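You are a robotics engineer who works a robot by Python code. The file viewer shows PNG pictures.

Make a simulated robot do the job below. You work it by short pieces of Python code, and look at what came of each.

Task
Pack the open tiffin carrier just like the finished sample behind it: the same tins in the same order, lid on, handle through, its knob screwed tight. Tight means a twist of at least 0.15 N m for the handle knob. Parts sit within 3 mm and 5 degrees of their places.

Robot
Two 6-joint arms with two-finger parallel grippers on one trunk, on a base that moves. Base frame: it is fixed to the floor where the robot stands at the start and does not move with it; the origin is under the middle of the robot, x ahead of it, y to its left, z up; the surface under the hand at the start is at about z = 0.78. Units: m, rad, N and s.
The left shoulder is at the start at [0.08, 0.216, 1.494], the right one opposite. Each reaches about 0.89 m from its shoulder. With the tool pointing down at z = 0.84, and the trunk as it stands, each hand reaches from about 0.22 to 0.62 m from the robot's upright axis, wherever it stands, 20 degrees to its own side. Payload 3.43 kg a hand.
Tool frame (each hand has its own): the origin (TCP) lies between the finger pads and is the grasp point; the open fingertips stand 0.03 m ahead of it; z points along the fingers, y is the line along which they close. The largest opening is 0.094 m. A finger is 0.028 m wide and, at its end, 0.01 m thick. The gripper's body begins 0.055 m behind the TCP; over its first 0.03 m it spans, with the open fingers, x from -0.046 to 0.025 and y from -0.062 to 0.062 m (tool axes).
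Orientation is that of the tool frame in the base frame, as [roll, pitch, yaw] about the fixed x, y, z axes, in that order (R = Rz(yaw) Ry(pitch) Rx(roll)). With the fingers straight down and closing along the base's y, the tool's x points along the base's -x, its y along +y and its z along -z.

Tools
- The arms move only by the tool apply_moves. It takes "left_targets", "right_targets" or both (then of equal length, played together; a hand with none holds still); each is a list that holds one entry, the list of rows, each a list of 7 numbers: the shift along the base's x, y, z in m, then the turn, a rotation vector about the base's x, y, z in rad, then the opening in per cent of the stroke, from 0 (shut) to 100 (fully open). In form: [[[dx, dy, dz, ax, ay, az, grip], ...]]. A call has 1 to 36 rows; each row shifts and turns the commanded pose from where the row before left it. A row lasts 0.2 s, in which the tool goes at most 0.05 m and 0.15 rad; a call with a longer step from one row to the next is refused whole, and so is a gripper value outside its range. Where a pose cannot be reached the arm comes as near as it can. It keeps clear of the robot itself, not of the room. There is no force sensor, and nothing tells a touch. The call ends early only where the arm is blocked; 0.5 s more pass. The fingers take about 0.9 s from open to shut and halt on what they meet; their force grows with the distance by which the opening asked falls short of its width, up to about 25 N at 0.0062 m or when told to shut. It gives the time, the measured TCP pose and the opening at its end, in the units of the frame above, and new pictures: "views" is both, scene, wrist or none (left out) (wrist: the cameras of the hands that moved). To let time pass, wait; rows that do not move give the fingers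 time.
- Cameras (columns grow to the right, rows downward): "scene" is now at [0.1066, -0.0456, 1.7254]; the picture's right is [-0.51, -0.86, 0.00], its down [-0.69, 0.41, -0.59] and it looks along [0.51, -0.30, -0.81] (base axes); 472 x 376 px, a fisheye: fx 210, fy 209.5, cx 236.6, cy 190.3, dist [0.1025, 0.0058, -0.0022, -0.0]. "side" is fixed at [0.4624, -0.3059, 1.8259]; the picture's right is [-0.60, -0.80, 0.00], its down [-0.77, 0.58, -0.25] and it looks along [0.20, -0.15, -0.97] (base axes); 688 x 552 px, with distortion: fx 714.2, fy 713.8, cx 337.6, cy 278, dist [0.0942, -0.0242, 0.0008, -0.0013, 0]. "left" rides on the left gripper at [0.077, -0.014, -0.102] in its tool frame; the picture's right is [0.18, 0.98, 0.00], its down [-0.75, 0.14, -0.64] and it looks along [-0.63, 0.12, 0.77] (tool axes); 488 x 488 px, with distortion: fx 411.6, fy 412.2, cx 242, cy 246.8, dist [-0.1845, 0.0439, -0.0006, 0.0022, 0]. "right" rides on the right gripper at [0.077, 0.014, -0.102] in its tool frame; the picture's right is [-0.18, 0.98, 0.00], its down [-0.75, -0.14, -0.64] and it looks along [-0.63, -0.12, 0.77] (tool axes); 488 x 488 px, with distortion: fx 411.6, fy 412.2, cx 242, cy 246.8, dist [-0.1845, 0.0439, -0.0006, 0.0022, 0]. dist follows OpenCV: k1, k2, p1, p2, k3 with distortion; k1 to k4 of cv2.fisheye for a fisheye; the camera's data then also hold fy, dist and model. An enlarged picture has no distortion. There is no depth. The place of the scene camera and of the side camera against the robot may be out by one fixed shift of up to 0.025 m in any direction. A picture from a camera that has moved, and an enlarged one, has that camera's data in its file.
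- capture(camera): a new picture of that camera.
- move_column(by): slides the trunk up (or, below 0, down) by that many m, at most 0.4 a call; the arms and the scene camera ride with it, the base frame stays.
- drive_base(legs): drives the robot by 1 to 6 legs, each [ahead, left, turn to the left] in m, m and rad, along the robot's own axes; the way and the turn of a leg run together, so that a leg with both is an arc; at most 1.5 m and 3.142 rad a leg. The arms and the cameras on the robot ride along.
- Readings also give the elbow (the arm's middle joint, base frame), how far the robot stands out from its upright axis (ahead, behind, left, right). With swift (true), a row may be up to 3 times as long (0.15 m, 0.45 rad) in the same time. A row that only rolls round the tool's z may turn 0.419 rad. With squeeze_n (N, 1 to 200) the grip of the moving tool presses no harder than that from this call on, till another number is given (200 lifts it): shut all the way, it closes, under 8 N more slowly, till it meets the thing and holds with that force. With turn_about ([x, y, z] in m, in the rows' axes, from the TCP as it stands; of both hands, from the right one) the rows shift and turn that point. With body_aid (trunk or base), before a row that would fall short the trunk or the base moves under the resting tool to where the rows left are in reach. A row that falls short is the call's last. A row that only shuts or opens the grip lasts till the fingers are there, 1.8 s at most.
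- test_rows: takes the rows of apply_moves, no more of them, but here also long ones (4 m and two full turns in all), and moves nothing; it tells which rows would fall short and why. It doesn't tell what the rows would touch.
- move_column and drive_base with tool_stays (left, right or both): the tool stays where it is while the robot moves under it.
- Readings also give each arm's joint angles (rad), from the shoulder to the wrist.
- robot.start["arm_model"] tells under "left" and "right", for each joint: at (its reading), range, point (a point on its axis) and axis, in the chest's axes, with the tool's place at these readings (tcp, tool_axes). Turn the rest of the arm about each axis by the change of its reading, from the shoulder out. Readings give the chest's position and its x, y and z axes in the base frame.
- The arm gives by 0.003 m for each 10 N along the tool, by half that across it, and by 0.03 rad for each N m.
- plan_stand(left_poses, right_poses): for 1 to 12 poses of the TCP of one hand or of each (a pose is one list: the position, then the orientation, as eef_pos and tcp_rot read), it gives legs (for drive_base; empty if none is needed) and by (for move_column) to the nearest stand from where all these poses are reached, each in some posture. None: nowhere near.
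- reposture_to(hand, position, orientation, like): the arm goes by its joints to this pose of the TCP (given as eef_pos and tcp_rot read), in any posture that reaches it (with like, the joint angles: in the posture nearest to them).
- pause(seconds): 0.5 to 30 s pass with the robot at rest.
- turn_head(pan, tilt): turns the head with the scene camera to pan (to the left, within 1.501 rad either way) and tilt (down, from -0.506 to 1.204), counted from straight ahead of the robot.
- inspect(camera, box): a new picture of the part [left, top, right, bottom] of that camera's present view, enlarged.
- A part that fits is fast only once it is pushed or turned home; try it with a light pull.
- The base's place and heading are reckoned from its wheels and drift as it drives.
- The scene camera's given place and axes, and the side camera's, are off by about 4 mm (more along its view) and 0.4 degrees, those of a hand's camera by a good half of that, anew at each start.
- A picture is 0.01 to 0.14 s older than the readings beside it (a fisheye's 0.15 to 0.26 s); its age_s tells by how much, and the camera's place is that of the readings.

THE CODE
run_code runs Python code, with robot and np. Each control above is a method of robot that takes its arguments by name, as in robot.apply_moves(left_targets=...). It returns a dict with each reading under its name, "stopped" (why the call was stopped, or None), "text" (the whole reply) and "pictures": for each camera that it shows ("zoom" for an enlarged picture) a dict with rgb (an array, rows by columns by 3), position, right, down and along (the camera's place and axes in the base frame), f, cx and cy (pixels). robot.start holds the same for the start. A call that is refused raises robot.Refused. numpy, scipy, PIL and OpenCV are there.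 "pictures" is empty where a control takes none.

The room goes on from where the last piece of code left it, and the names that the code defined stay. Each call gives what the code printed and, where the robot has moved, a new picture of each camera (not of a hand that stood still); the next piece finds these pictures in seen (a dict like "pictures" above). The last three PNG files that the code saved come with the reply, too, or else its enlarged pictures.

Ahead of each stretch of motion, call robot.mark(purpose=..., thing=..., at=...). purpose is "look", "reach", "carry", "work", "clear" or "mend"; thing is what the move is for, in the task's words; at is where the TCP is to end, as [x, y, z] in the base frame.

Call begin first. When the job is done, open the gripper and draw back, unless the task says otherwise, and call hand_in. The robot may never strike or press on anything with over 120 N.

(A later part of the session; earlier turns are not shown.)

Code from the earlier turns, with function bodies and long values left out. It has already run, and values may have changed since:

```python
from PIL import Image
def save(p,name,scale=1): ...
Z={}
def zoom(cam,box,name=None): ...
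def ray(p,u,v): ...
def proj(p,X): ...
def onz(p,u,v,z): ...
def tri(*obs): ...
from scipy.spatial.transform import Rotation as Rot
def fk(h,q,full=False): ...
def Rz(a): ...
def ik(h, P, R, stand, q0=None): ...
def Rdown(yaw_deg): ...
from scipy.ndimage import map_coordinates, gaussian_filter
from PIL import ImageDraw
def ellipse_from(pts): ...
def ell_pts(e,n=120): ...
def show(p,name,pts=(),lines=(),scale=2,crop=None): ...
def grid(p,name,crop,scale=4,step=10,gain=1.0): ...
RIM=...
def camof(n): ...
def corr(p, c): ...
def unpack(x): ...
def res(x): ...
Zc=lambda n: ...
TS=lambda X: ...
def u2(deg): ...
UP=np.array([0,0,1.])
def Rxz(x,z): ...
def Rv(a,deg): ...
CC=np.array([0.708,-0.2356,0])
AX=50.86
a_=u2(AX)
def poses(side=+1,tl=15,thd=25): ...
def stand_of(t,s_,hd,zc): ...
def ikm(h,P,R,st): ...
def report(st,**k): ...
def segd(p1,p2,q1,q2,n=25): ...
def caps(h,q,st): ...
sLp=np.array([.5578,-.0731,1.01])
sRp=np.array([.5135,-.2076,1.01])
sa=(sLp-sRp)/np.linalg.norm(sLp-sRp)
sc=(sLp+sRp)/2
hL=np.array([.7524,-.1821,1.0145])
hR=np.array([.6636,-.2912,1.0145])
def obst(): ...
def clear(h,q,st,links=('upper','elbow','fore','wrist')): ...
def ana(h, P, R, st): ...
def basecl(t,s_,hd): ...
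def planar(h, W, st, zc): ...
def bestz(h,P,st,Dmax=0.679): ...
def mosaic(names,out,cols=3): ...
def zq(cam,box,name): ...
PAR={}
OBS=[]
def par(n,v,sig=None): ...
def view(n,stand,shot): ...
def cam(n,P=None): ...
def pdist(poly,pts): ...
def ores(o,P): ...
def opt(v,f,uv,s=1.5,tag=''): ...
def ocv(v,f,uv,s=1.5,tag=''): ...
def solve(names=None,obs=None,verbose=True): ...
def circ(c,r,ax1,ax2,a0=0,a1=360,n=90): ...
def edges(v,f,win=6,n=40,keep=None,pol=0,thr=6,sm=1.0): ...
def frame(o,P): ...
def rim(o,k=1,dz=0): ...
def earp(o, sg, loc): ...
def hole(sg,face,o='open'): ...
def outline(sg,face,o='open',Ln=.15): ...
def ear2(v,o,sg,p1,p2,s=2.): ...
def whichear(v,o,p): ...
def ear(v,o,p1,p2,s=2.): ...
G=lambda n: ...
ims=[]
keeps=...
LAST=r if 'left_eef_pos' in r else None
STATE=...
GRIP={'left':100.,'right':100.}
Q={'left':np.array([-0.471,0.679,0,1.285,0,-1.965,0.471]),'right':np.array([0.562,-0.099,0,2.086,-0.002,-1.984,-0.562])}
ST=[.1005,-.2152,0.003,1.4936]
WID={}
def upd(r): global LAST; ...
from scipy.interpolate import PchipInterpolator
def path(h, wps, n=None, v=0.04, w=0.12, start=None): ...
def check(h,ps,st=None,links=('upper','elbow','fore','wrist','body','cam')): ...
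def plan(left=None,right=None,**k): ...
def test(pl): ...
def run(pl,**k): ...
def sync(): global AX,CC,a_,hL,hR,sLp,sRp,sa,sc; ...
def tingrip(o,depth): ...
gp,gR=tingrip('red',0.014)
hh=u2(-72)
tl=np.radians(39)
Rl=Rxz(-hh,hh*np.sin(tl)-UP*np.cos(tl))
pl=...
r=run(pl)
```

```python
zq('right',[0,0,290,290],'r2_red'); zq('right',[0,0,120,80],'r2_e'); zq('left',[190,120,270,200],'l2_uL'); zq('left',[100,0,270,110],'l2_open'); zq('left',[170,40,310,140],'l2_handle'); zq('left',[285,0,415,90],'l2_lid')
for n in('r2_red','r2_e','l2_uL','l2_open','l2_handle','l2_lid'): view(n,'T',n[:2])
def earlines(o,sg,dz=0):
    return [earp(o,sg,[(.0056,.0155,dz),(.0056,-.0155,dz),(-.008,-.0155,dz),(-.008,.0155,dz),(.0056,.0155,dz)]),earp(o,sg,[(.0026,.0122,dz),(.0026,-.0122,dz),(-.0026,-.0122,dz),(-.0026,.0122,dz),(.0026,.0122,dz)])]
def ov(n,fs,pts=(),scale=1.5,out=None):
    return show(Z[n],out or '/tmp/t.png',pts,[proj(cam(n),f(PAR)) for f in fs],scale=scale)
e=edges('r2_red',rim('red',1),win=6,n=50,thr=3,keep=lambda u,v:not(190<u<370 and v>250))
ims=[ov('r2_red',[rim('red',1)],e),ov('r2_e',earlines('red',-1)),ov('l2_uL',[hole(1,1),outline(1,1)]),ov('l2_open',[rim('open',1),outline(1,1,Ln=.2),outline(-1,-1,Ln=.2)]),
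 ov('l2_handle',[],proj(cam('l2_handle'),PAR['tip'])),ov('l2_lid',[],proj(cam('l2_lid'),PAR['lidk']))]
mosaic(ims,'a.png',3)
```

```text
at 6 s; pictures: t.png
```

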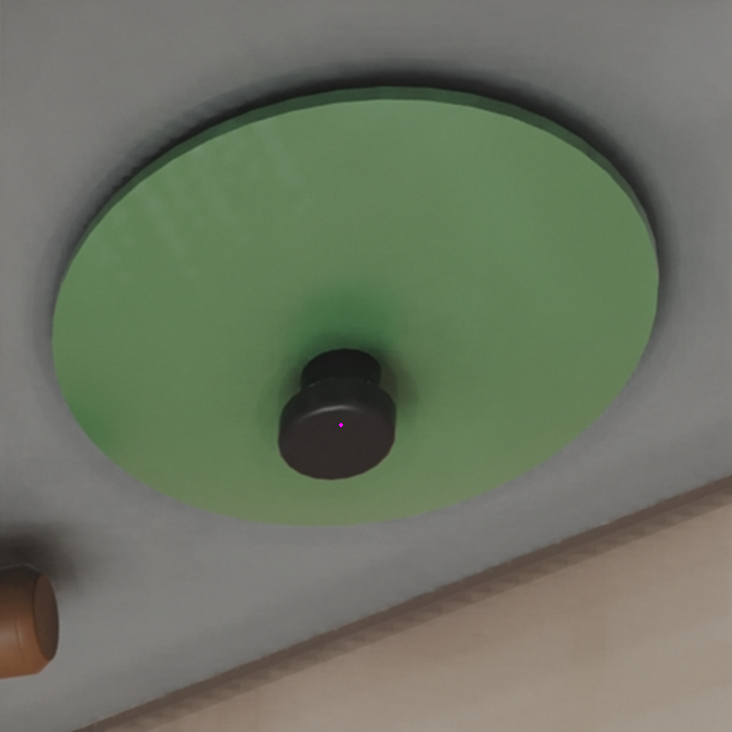

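View /workdir/runs/start0/a.png

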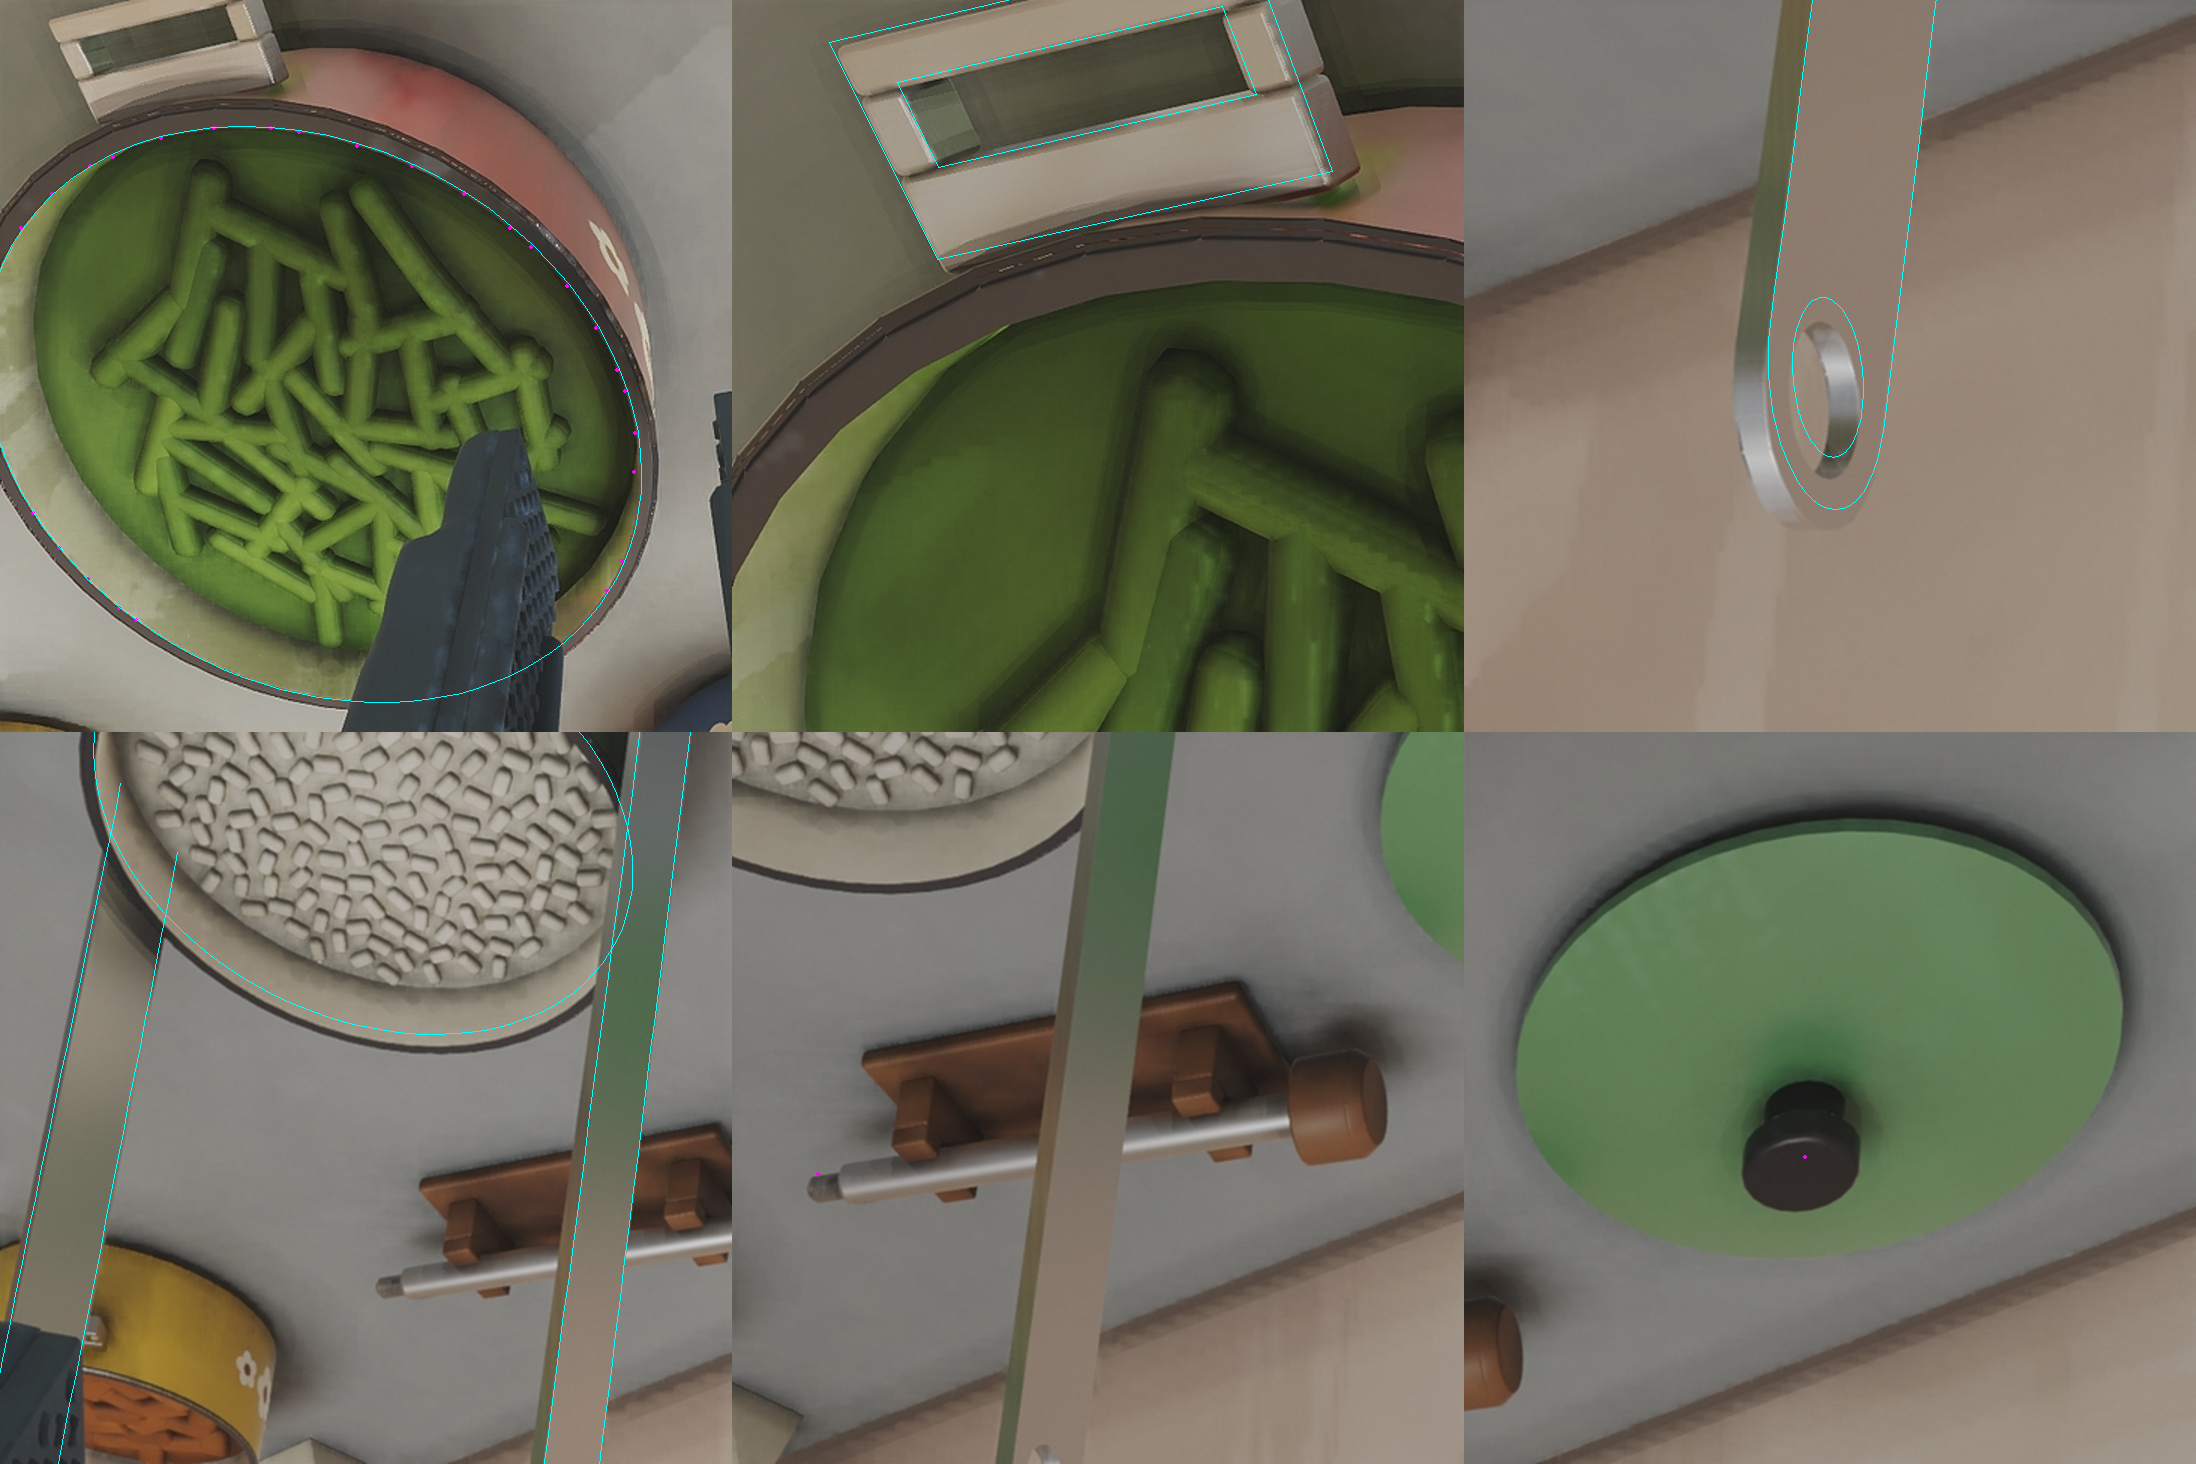

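```python
def ov(n,fs,pts=(),scale=1.5,out=None):
    p=Z[n]; im=Image.fromarray(p['rgb']); im=im.resize((int(im.width*scale),int(im.height*scale)),Image.BICUBIC); d=ImageDraw.Draw(im)
    T=lambda q:((q[0]+.5)*scale-.5,(q[1]+.5)*scale-.5)
    for f in fs: d.line([T(q) for q in proj(cam(n),f(PAR))],fill=(0,255,255),width=1)
    for q in pts: x,y=T(q); d.ellipse([x-1.5,y-1.5,x+1.5,y+1.5],fill=(255,0,255))
    if out: im.save(out)
    return im
def M(pts,col,row,w=732,h=732,s=1.5): return (np.array(pts,float)-[col*w,row*h]+.5)/s-.5
ocv('r2_red',rim('red',1),e,1.5,'in')
ear('r2_e','red',*M([(899,134),(1262,45)],1,0),s=3)
ocv('l2_uL',hole(1,1),M([(1818,322),(1860,405),(1829,479),(1790,390),(1845,345),(1852,455)],2,0),1.5,'hole')
ocv('l2_uL',outline(1,1),M([(1808,20),(1765,380),(1932,20),(1888,400),(1830,530),(1775,470)],2,0),1.5,'outl')
ocv('l2_open',rim('open',1),M([(440,1046),(300,1020),(200,960),(560,1022),(110,840)],0,1),1.5,'in')
ocv('l2_open',outline(-1,-1,Ln=.2),M([(163,945),(105,1240),(106,880),(30,1240)],0,1),1.5,'outl')
opt('l2_lid',G('lidk'),M([(1800,1176)],2,1),2.5,'lidk'); opt('l2_handle',G('tip'),M([(809,1190)],1,1),2.5,'tip')
solve()
sync(); gp,gR=tingrip('red',0.014); print(gp,STATE['right'][0])
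```

```text
cost 83.1 n 600
  com [-0.0024 -0.0151 -0.0191] +- [0.0027 0.0027 0.0037]
  m_side [-0.0007 -0.0002  0.0005  0.0004 -0.0007 -0.0026] +- [0.0022 0.0022 0.0029 0.0019 0.0018 0.0021]
  m_scene [ 0.0011  0.0003  0.0002 -0.0022  0.0022  0.0008] +- [0.0022 0.0022 0.0029 0.0026 0.0026 0.0022]
  m_left [ 0.0002  0.0016 -0.001  -0.0015  0.0005  0.0002] +- [0.0008 0.0012 0.0012 0.0016 0.0014 0.0014]
  m_right [-0.0009 -0.0004 -0.0003  0.0017 -0.003  -0.001 ] +- [0.0008 0.001  0.0011 0.002  0.0023 0.0017]
  odo_0 [ 0.0002 -0.0012 -0.0003] +- [0.0009 0.0013 0.0024]
  shot_h0 [-0.     -0.     -0.      0.      0.0002 -0.0002] +- [0.0004 0.0004 0.0004 0.0012 0.0012 0.0012]
  shot_l0 [ 0.0004  0.0002  0.0002  0.0005 -0.0016  0.0004] +- [0.0005 0.0004 0.0004 0.0012 0.0016 0.0012]
  shot_r0 [-0.0004 -0.0002 -0.0003 -0.0008  0.0021 -0.0001] +- [0.0005 0.0004 0.0004 0.0013 0.0017 0.0011]
  shot_r1 [ 0.0004  0.0001 -0.0001  0.0003 -0.0008 -0.0005] +- [0.0005 0.0004 0.0004 0.0011 0.0013 0.0012]
  shot_l1 [-0.0002 -0.0002 -0.0001 -0.      0.     -0.0005] +- [0.0004 0.0004 0.0004 0.001  0.001  0.0012]
  tin [0.841  0.0612 0.0645 0.009  0.0725] +- [0.0012 0.0001 0.0003 0.0004 0.0002]
  blue [ 0.5259 -0.4047  2.4828] +- [0.0006 0.0007 0.0033]
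  red [ 0.4714 -0.6001  0.8122] +- [0.0007 0.0008 0.0026]
  yel [ 0.7153 -0.6138  2.0051] +- [0.0008 0.0008 0.007 ]
  open [ 0.7152 -0.2376  0.8847] +- [0.0006 0.0008 0.0025]
  up [1.011  0.0723 0.0066 0.0109] +- [0.0012 0.0002 0.0001 0.0001]
  upz [0.] +- [0.0002]
  knob [ 0.7089 -0.0359  0.7988] +- [0.001  0.0014 0.0025]
  lidk [ 0.9133 -0.233   0.8141] +- [0.0012 0.001  0.0016]
  tip [ 0.7906 -0.4739  0.8072] +- [0.0012 0.0011 0.0021]
  sL [ 0.5597 -0.0733  1.0105] +- [0.0012 0.0012 0.0029]
  sR [ 0.5158 -0.2091  1.0093] +- [0.0012 0.0011 0.0035]
  shot_r2 [-0.0001  0.      0.0003 -0.0001 -0.0001  0.0003] +- [0.0004 0.0004 0.0004 0.0012 0.0012 0.0012]
  shot_l2 [-0.0001  0.0001 -0.0001  0.0008  0.0005 -0.    ] +- [0.0004 0.0004 0.0004 0.0012 0.0011 0.0011]
s_blue:bluemid 1.0 | h_blue:bluemid 1.4 | r0:bluemid 0.9 | s_open:openmid 1.6 | h_open:openmid 2.5 | l0:openmid 1.6 | s_red:redmid 2.7 | r0b:redmid 2.0 | s_yel:yelmid 1.5 | r1_red:mid 2.5 | l1_open:mid 1.6 | r1_e1:ear-1 1.7 | r1_e2:ear+1 1.8 | s_e_blue:ear+1 3.1 | s_e_blue2:ear-1 4.1 | s_red:ear+1 0.4 | s_red:ear-1 1.4 | s_yel:ear-1 6.5 | s_yel:ear+1 2.0 | r0:ear+1 1.3 | s_knob:knob 0.9 | l_knob:knob 1.9 | h_sample:knob 2.2 | s_lid:lidk 0.2 | h_open:lidk 1.3 | s_handle:tip 1.3 | h_open:tip 0.1 | s_sample:sL 2.3 | h_sample:sL 1.3 | l_knob:sL 1.1 | s_sample:sR 0.3 | h_sample:sR 0.7 | l1_knob:knob 0.5 | l1_lid:lidk 0.7 | l1_handle:tip 2.8 | l1_uL:hole 0.5 | l1_uL:outl 0.7 | l1_uR:hole 0.8 | s_open:h 1.6 | s_open:h 1.1 | h_open:h 1.7 | h_open:h 0.6 | s_blue:bluein 0.6 | h_blue:bluein 0.2 | r0:bluein 0.5 | s_open:openin 1.4 | h_open:openin 0.2 | s_red:redin 0.5 | s_yel:yelin 0.5 | r1_red:redin 0.7 | l1_open:openin 0.8 | r2_red:in 0.7 | r2_e:ear-1 1.8 | l2_uL:hole 0.5 | l2_uL:outl 1.3 | l2_open:in 2.1 | l2_open:outl 0.5 |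 l2_lid:lidk 1.1 | l2_handle:tip 1.7
[ 0.4261 -0.5572  0.857 ] [ 0.4261 -0.5604  0.8929]
at 6 s; pictures: none, as the robot has not moved
```

```python
def tingrip(o,depth):
    c,R=frame(o,PAR); return c+R[:,1]*.062+UP*(0.03-depth),Rxz(-R[:,0],-UP)
gp,gR=tingrip('red',0.014)
robot.mark(purpose='reach',thing='red tin',at=[float(x) for x in gp])
rows,ps=path('right',[(gp,gR,20)],n=3); rows.append([0,0,0,0,0,0,0]); ps.append(ps[-1])
r=run({'right':(rows,ps)})
zq('right',[0,0,330,330],'r3_red'); view('r3_red','T','r3')
ov('r3_red',[rim('red',1)]+earlines('red',-1),out='a.png')
```

```text
right at [ 0.4262 -0.5584  0.8572] err mm [-0.2 -0.9  0.2] rot deg [ 0.02  0.02 -0.21] w 0.005 q [ 0.466 -0.211  0.     1.682  0.    -1.471 -1.269]
t 7.3 stopped None chest [0.1017, -0.2209, 1.4938]
at 7 s; pictures: scene, right, side, a.png
```

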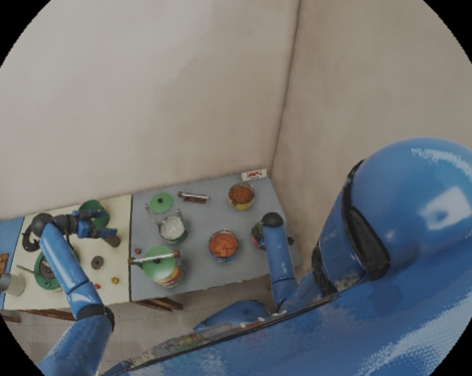

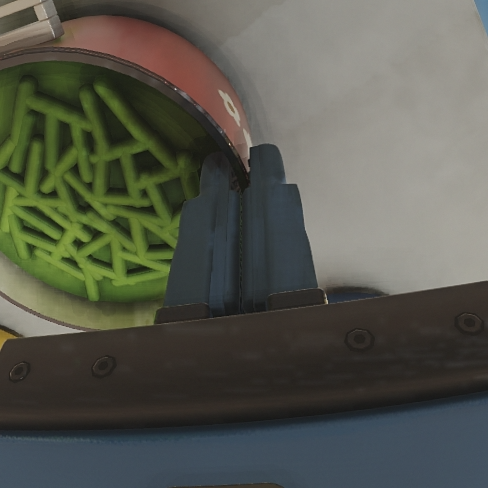

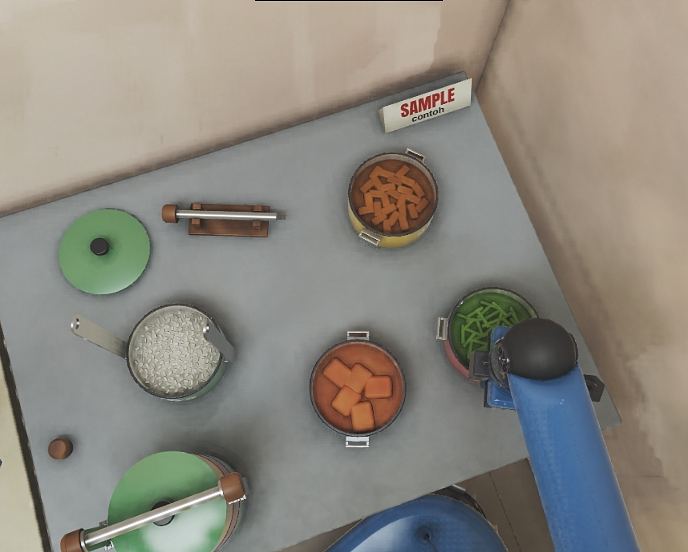

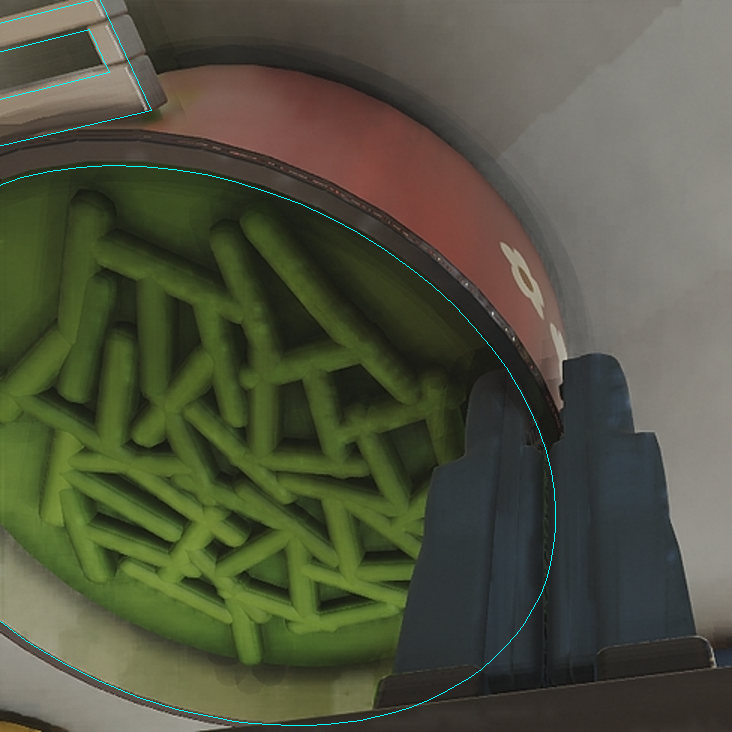

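```python
robot.mark(purpose='carry',thing='red tin',at=[0.667,-0.198,0.917])
p0=STATE['right'][0]
r=run({'right':path('right',[(p0+[0.005,0.005,.085],None,0)],n=4)})
zq('right',[0,0,330,330],'r4_red'); view('r4_red','T','r4'); zq('right',[0,0,80,80],'r4_e'); view('r4_e','T','r4')
c,R=frame('red',PAR); par('red4',np.r_[c+STATE['right'][0]-p0,PAR['red'][2],0,0])
ov('r4_red',[rim('red4',1)]+earlines('red4',-1),out='a.png')
```

```text
right at [ 0.4336 -0.5544  0.9434] err mm [ 2.4 -1.   1.2] rot deg [0.4  0.41 0.06] w 0.0051 q [ 0.445 -0.215  0.     1.957  0.003 -1.749 -1.248]
t 8.5 stopped None chest [0.1026, -0.2221, 1.4939]
at 9 s; pictures: scene, right, side, a.png
```

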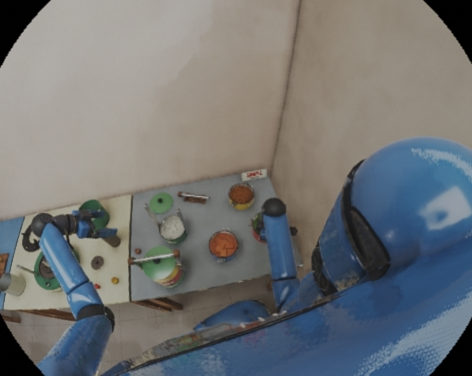

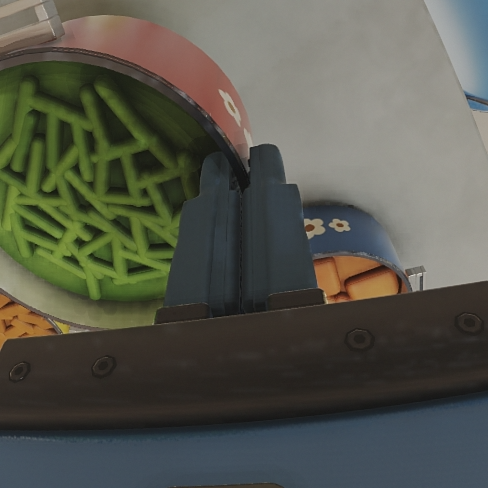

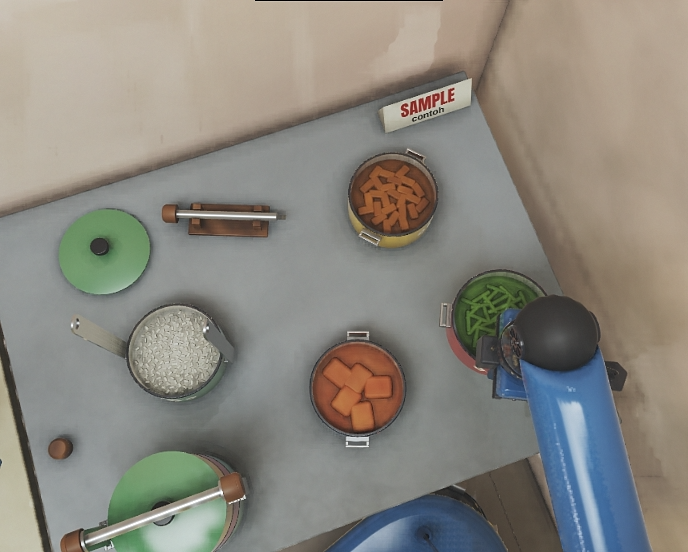

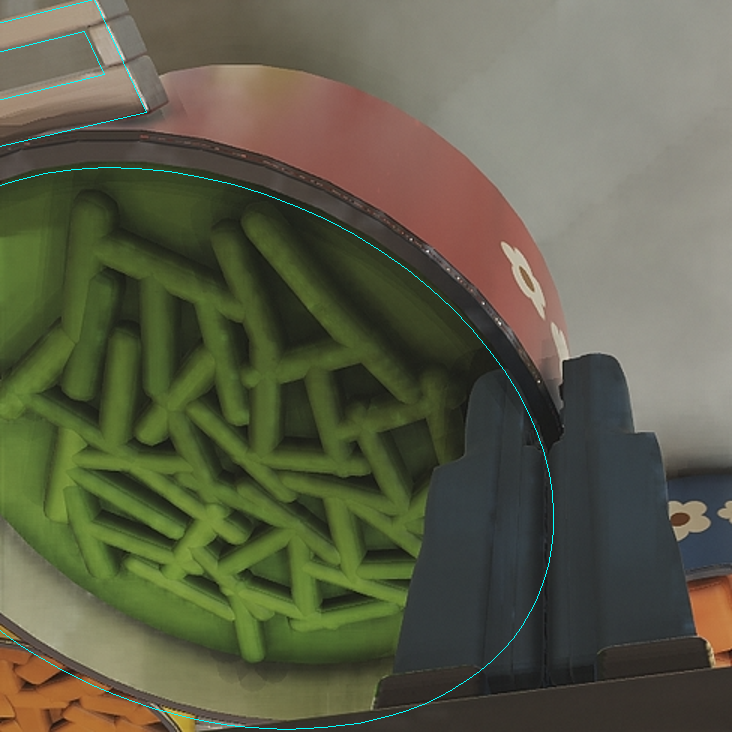

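```python
zq('side',[425,260,555,380],'s4_red'); view('s4_red','0',None)
def fit_tin(o,specs,iters=(7,4)):
    for w in iters:
        obs=[]
        for v,kp in specs:
            e=edges(v,rim(o,1),win=w,n=70,thr=2.5,keep=kp)
            if len(e): obs.append(dict(k='cv',v=v,f=rim(o,1),uv=e,s=1.2,tag='in'))
        solve([o],obs+[x for x in OBS if x.get('o')==o],verbose=False)
    return obs
kp_r=lambda u,v:not(u>255 and v>235) and v<478
par('red4',PAR['red4'],[.005]*3+[.005,.03,.03])
obs=fit_tin('red4',[('r4_red',kp_r),('s4_red',lambda u,v:not(u>350 and v>190) and not(u>240 and v>320))])
print(PAR['red4'],np.degrees(PAR['red4'][3:]))
mosaic([ov(o['v'],[rim('red4',1)]+earlines('red4',-1)+earlines('red4',1),o['uv']) for o in obs]+[ov('r4_e',[rim('red4',1)]+earlines('red4',-1))],'a.png',3)
```

```text
[ 0.4785 -0.5966  0.9253  0.8119 -0.0537 -0.0067] [46.52   -3.078  -0.3832]
at 9 s; pictures: none, as the robot has not moved
```

View /workdir/runs/start0/a.png

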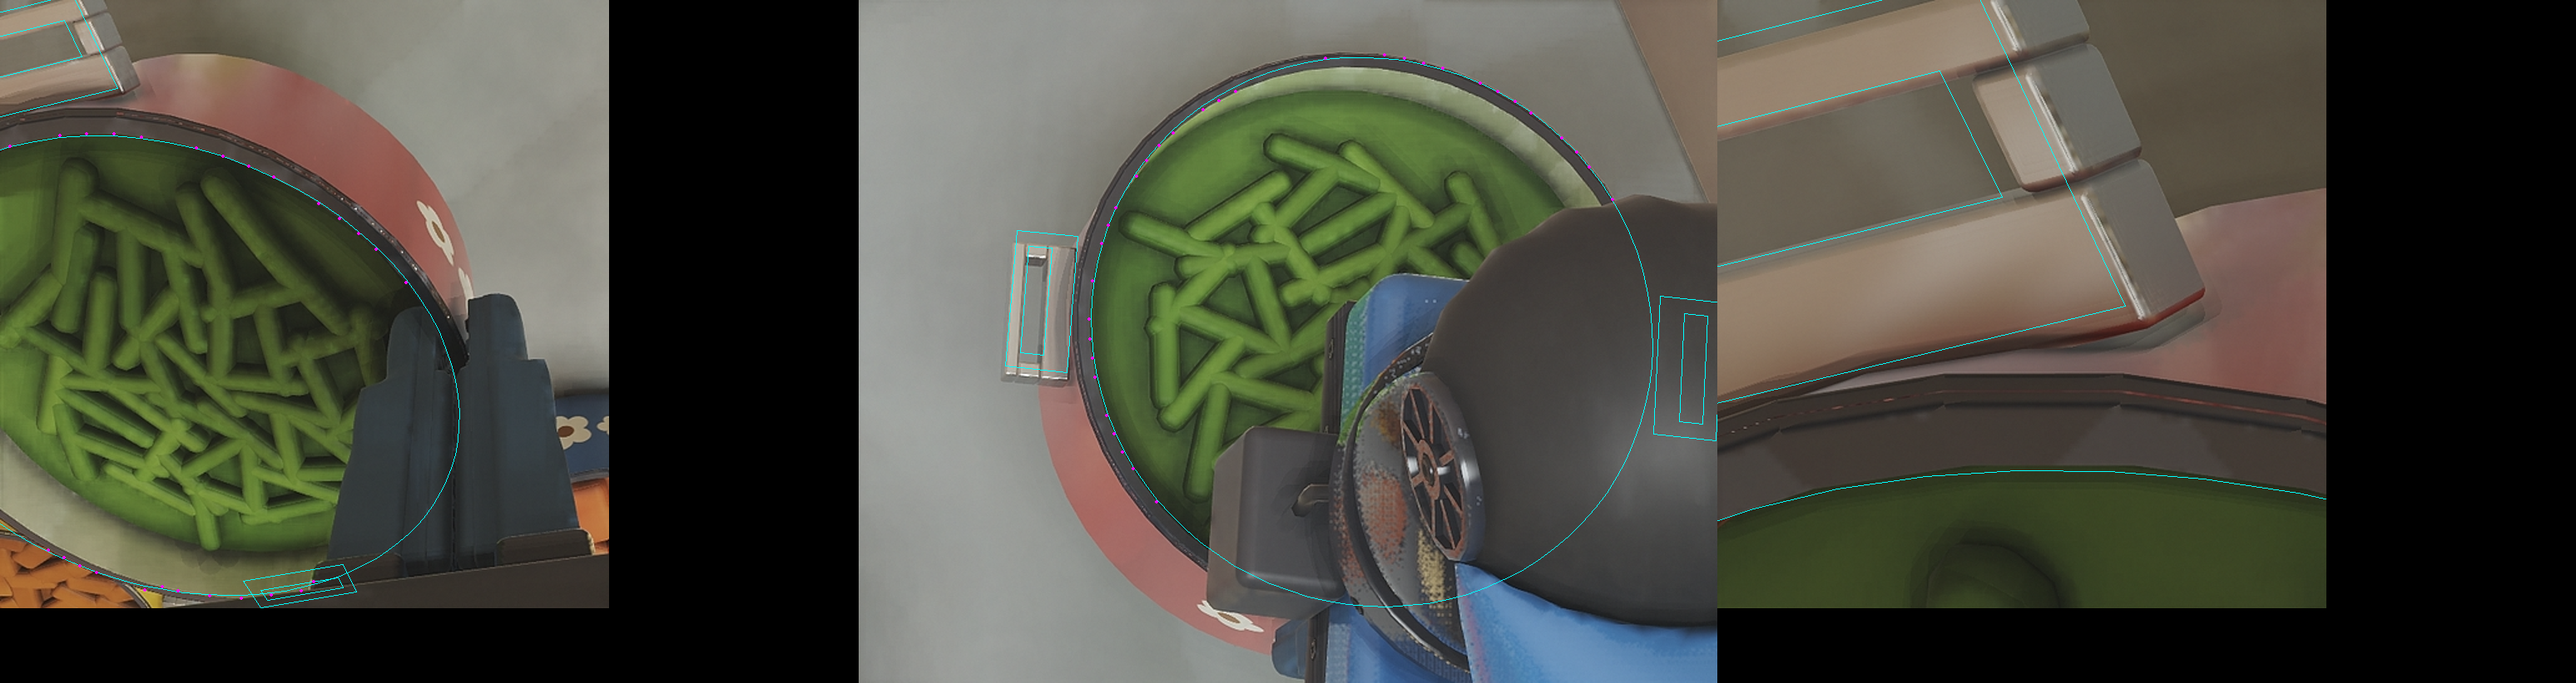

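```python
def rimedges(v,o,win=6,n=60,keep=None,thr=2.0):
    p=cam(v); uv=proj(p,rim(o,1)(PAR)); um=proj(p,rim(o,0)(PAR)); img=gaussian_filter(Z[v]['rgb'].astype(float),(.8,.8,0)); H,W=img.shape[:2]; out=[]; cen=uv.mean(0)
    for i in np.unique(np.linspace(1,len(uv)-2,n).astype(int)):
        d=uv[i+1]-uv[i-1]; d/=np.linalg.norm(d); nn=np.array([-d[1],d[0]]); c=uv[i]
        if nn@(cen-c)<0: nn=-nn
        if not(win+3<c[0]<W-win-3 and win+3<c[1]<H-win-3) or (keep and not keep(*c)): continue
        ss=np.arange(-win-2,win+2.01,.25); pr=0
        for k in(-2,0,2):
            q=c+ss[:,None]*nn+k*d; pr=pr+np.stack([map_coordinates(img[...,ch],[q[:,1],q[:,0]],order=1) for ch in range(3)],1)/3
        f=np.maximum(pr.mean(1)-70,0)+1.5*np.maximum(pr[:,1]-pr[:,2],0)+0.7*np.maximum(pr[:,0]-pr[:,2],0)
        m=gaussian_filter(np.gradient(f,.25),2)[8:-8]; j=m.argmax()
        if 0<j<len(m)-1 and m[j]>thr: out.append(c+ss[j+8]*nn)
    return np.array(out)
def fit_tin(o,specs,extra=(),iters=(7,4),names=()):
    for w in iters:
        obs=[]
        for v,kp in specs:
            e=rimedges(v,o,win=w,keep=kp)
            if len(e): obs.append(dict(k='cv',v=v,f=rim(o,1),uv=e,s=1.2,tag='in'))
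        solve([o]+list(names),obs+list(extra),verbose=False)
    print(o,PAR[o][:3],'yaw,tilt',np.degrees(PAR[o][3:]),[round(float(np.sqrt(np.mean((ores(x,PAR)*x['s'])**2))),1) for x in obs+list(extra)])
    return obs
def setpose(o,c,R,sig=(.003,.003,.003,.01,.012,.012)):
    z=R[:,2]; t=np.cross(UP,z); t=t/max(np.linalg.norm(t),1e-9)*np.arccos(np.clip(z[2],-1,1)); Ry=Rot.from_rotvec(t).as_matrix().T@R
    par(o,np.r_[c,np.arctan2(Ry[1,0],Ry[0,0]),t[:2]],sig)
def inhand(o,h='right',S_=None):
    p,Rm=S_ or STATE[h]; c,R=frame(o,PAR); return Rm.T@(c-p),Rm.T@R
def attach(o,ih,h='right',**k): p,Rm=STATE[h]; setpose(o,p+Rm@ih[0],Rm@ih[1],**k)
S3=(np.array([0.4262,-0.5584,0.8572]),Rot.from_rotvec(np.radians([.02,.02,-.21])).as_matrix()@gR)
setpose('red3',*frame('red',PAR)); fit_tin('red3',[('r3_red',kp_r)])
ih3=inhand('red3',S_=S3); attach('red4',ih3)
obs=fit_tin('red4',[('r4_red',kp_r),('s4_red',lambda u,v:not(u>350 and v>190) and not(u>240 and v>320))])
ih=inhand('red4'); print(ih3[0],ih[0],np.degrees(Rot.from_matrix(ih[1]@ih3[1].T).as_rotvec()))
mosaic([ov(o['v'],[rim('red4',1)]+earlines('red4',-1)+earlines('red4',1),o['uv'],scale=1.2) for o in obs]+[ov('r4_e',[rim('red4',1)]+earlines('red4',-1),scale=1.2)],'b.png',3)
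```

```text
red3 [ 0.4715 -0.6009  0.8399] yaw,tilt [46.5193 -0.5097 -0.3773] [0.7]
red4 [ 0.4781 -0.5955  0.9251] yaw,tilt [46.7137  1.0324  0.9733] [1.4, 0.5]
[-0.0005 -0.0621  0.0173] [-0.0009 -0.0607  0.0177] [-1.463  -0.1851 -0.1355]
at 9 s; pictures: none, as the robot has not moved
```

```python
def toolfor(c,R,ih): Rm=R@ih[1].T; return np.array(c)-Rm@ih[0],Rm
Rt=Rz(np.radians(AX)); b_=u2(AX+90)
def W(c,R=None,g=0): p,Rm=toolfor(c,Rt if R is None else R,ih); return (p,Rm,g)
wps=[W([.62,-.50,1.0],Rz(np.radians(48.5))),W([.755,-.37,1.078]),W(CC-b_*.035+[0,0,1.092]),W(CC+[0,0,1.078]),W(CC+[0,0,1.05])]
pl=plan(right=wps,v=0.038)
test(pl)
for p,Rm in pl['right'][1]:
    c=p+Rm@ih[0]; print(c,'gap to uprights %.3f %.3f'%(np.hypot(*(c-hR)[:2])-.0645,np.hypot(*(c-hL)[:2])-.0645),'bottom over top %.3f'%(c[2]-.064-1.022))
```

```text
right 16 rows; ik err 0.0000 margin 0.03 clear 0.099 body-uL q end [-0.46  0.57  0.    1.31 -0.01 -1.88 -0.42]
every row is in reach
[ 0.4922 -0.5874  0.9322] gap to uprights 0.279 0.422 bottom over top -0.154
[ 0.5184 -0.5717  0.9456] gap to uprights 0.252 0.395 bottom over top -0.140
[ 0.5485 -0.5523  0.9613] gap to uprights 0.221 0.363 bottom over top -0.125
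[ 0.5779 -0.5319  0.977 ] gap to uprights 0.191 0.331 bottom over top -0.109
[ 0.6065 -0.5106  0.9925] gap to uprights 0.161 0.299 bottom over top -0.093
[ 0.6353 -0.4885  1.0082] gap to uprights 0.133 0.267 bottom over top -0.078
[ 0.6686 -0.4661  1.0253] gap to uprights 0.108 0.235 bottom over top -0.061
[ 0.7025 -0.4428  1.0428] gap to uprights 0.088 0.203 bottom over top -0.043
[ 0.7315 -0.4178  1.0589] gap to uprights 0.074 0.173 bottom over top -0.027
[ 0.7505 -0.3906  1.0718] gap to uprights 0.062 0.145 bottom over top -0.014
[ 0.7549 -0.3599  1.0801] gap to uprights 0.044 0.114 bottom over top -0.006
[ 0.7524 -0.3199  1.0867] gap to uprights 0.023 0.074 bottom over top 0.001
[ 0.7469 -0.2791  1.0911] gap to uprights 0.014 0.034 bottom over top 0.005
[ 0.7311 -0.2478  1.0889] gap to uprights 0.012 0.008 bottom over top 0.003
[ 0.7152 -0.2376  1.0698] gap to uprights 0.008 0.008 bottom over top -0.016
[ 0.7152 -0.2376  1.05  ] gap to uprights 0.008 0.008 bottom over top -0.036
at 9 s; pictures: scene, side
```

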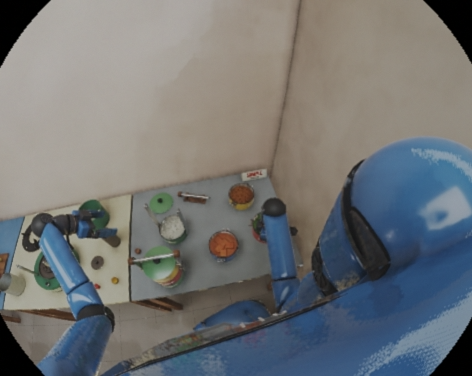

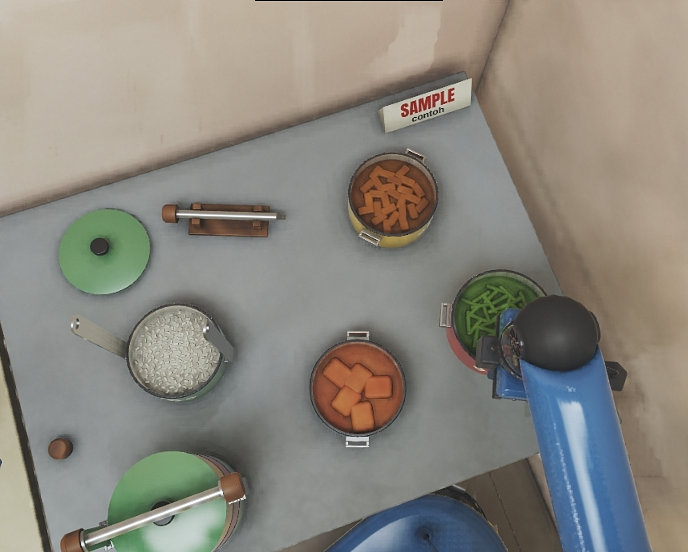

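```python
def cat(h,*segs):
    rows=[];ps=[];start=STATE[h]; g0=GRIP[h]
    for wps,k in segs:
        r_,p_=path(h,wps,start=start,**k); rows+=r_; ps+=p_; start=p_[-1]; GRIP[h]=r_[-1][6]
    GRIP[h]=g0; return rows,ps
pl={'right':cat('right',([W([.62,-.50,1.0],Rz(np.radians(48.5))),W([.755,-.37,1.078]),W(CC-b_*.035+[0,0,1.092]),W(CC+[0,0,1.087])],dict(v=.036)),([W(CC+[0,0,1.048])],dict(n=3)))}
check('right',pl['right'][1])
r=run(pl)
attach('red5',ih)
```

```text
right 19 rows; ik err 0.0000 margin 0.03 clear 0.097 body-uL q end [-0.46  0.57  0.    1.31 -0.01 -1.87 -0.42]
right at [ 0.6649 -0.198   1.0639] err mm [-2.8  1.5 -0.9] rot deg [-0.08 -0.49 -0.02] w 0.0051 q [-0.463  0.557  0.     1.328 -0.019 -1.874 -0.417]
t 12.8 stopped None chest [0.1018, -0.2211, 1.4929]
at 13 s; pictures: scene, right, side
```

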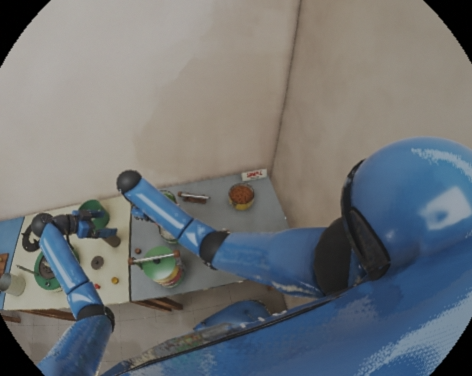

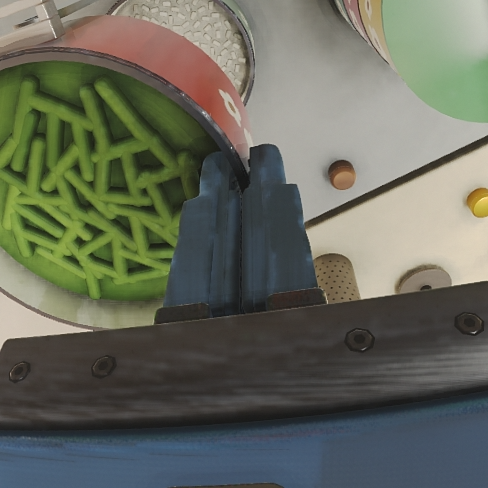

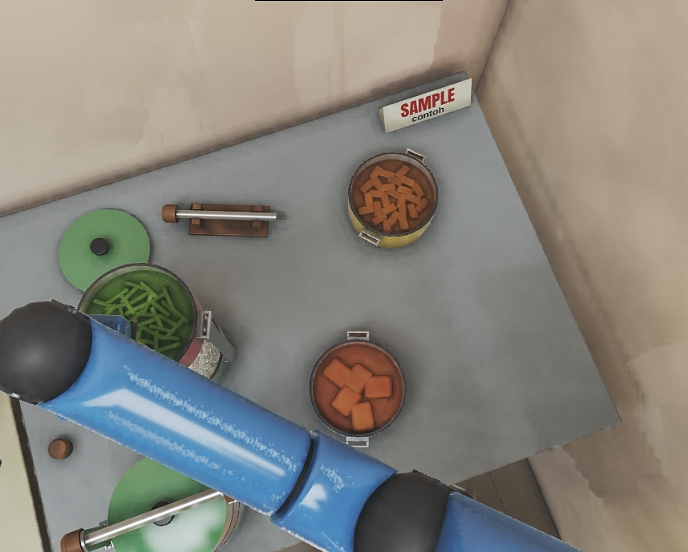

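```python
def zat(camn,X,half,name,stand='T',shot=True):
    p=robot.capture(camera=camn)['pictures'][camn]; uv=proj(p,np.array(X)-(PAR['com'] if camn in('side','scene') else 0))[0]; H,Wd=p['rgb'].shape[:2]
    hx=half*Wd/H; u=np.clip(uv[0],hx,Wd-hx); v=np.clip(uv[1],half,H-half)
    zq(camn,[u-hx,v-half,u+hx,v+half],name); view(name,'0' if camn=='side' else stand,None if camn=='side' else name.split('_')[0]); return uv
def tinlines(o): return [rim(o,1)]+earlines(o,1)+earlines(o,-1)
upl=[outline(1,1),outline(1,-1),outline(-1,1),outline(-1,-1)]
zat('left',hL+UP*.015,40,'l5_eL'); zat('side',hR+UP*.02,30,'s5_eR'); zat('right',hR+UP*.02,45,'r5_eR'); zat('left',CC+UP*1.03,130,'l5_tin'); zat('side',CC+UP*1.045,65,'s5_tin'); zq('right',[0,0,330,330],'r5_tin'); view('r5_tin','T','r5')
mosaic([ov(n,tinlines('red5')+upl,scale=1.3) for n in('l5_eL','s5_eR','r5_eR','l5_tin','s5_tin','r5_tin')],'/workdir/runs/start0/m5.png',3)
mosaic([ov(n,[],scale=1.4) for n in('l5_eL','s5_eR','r5_eR')],'n5.png',3)
```

```text
at 13 s; pictures: none, as the robot has not moved
```

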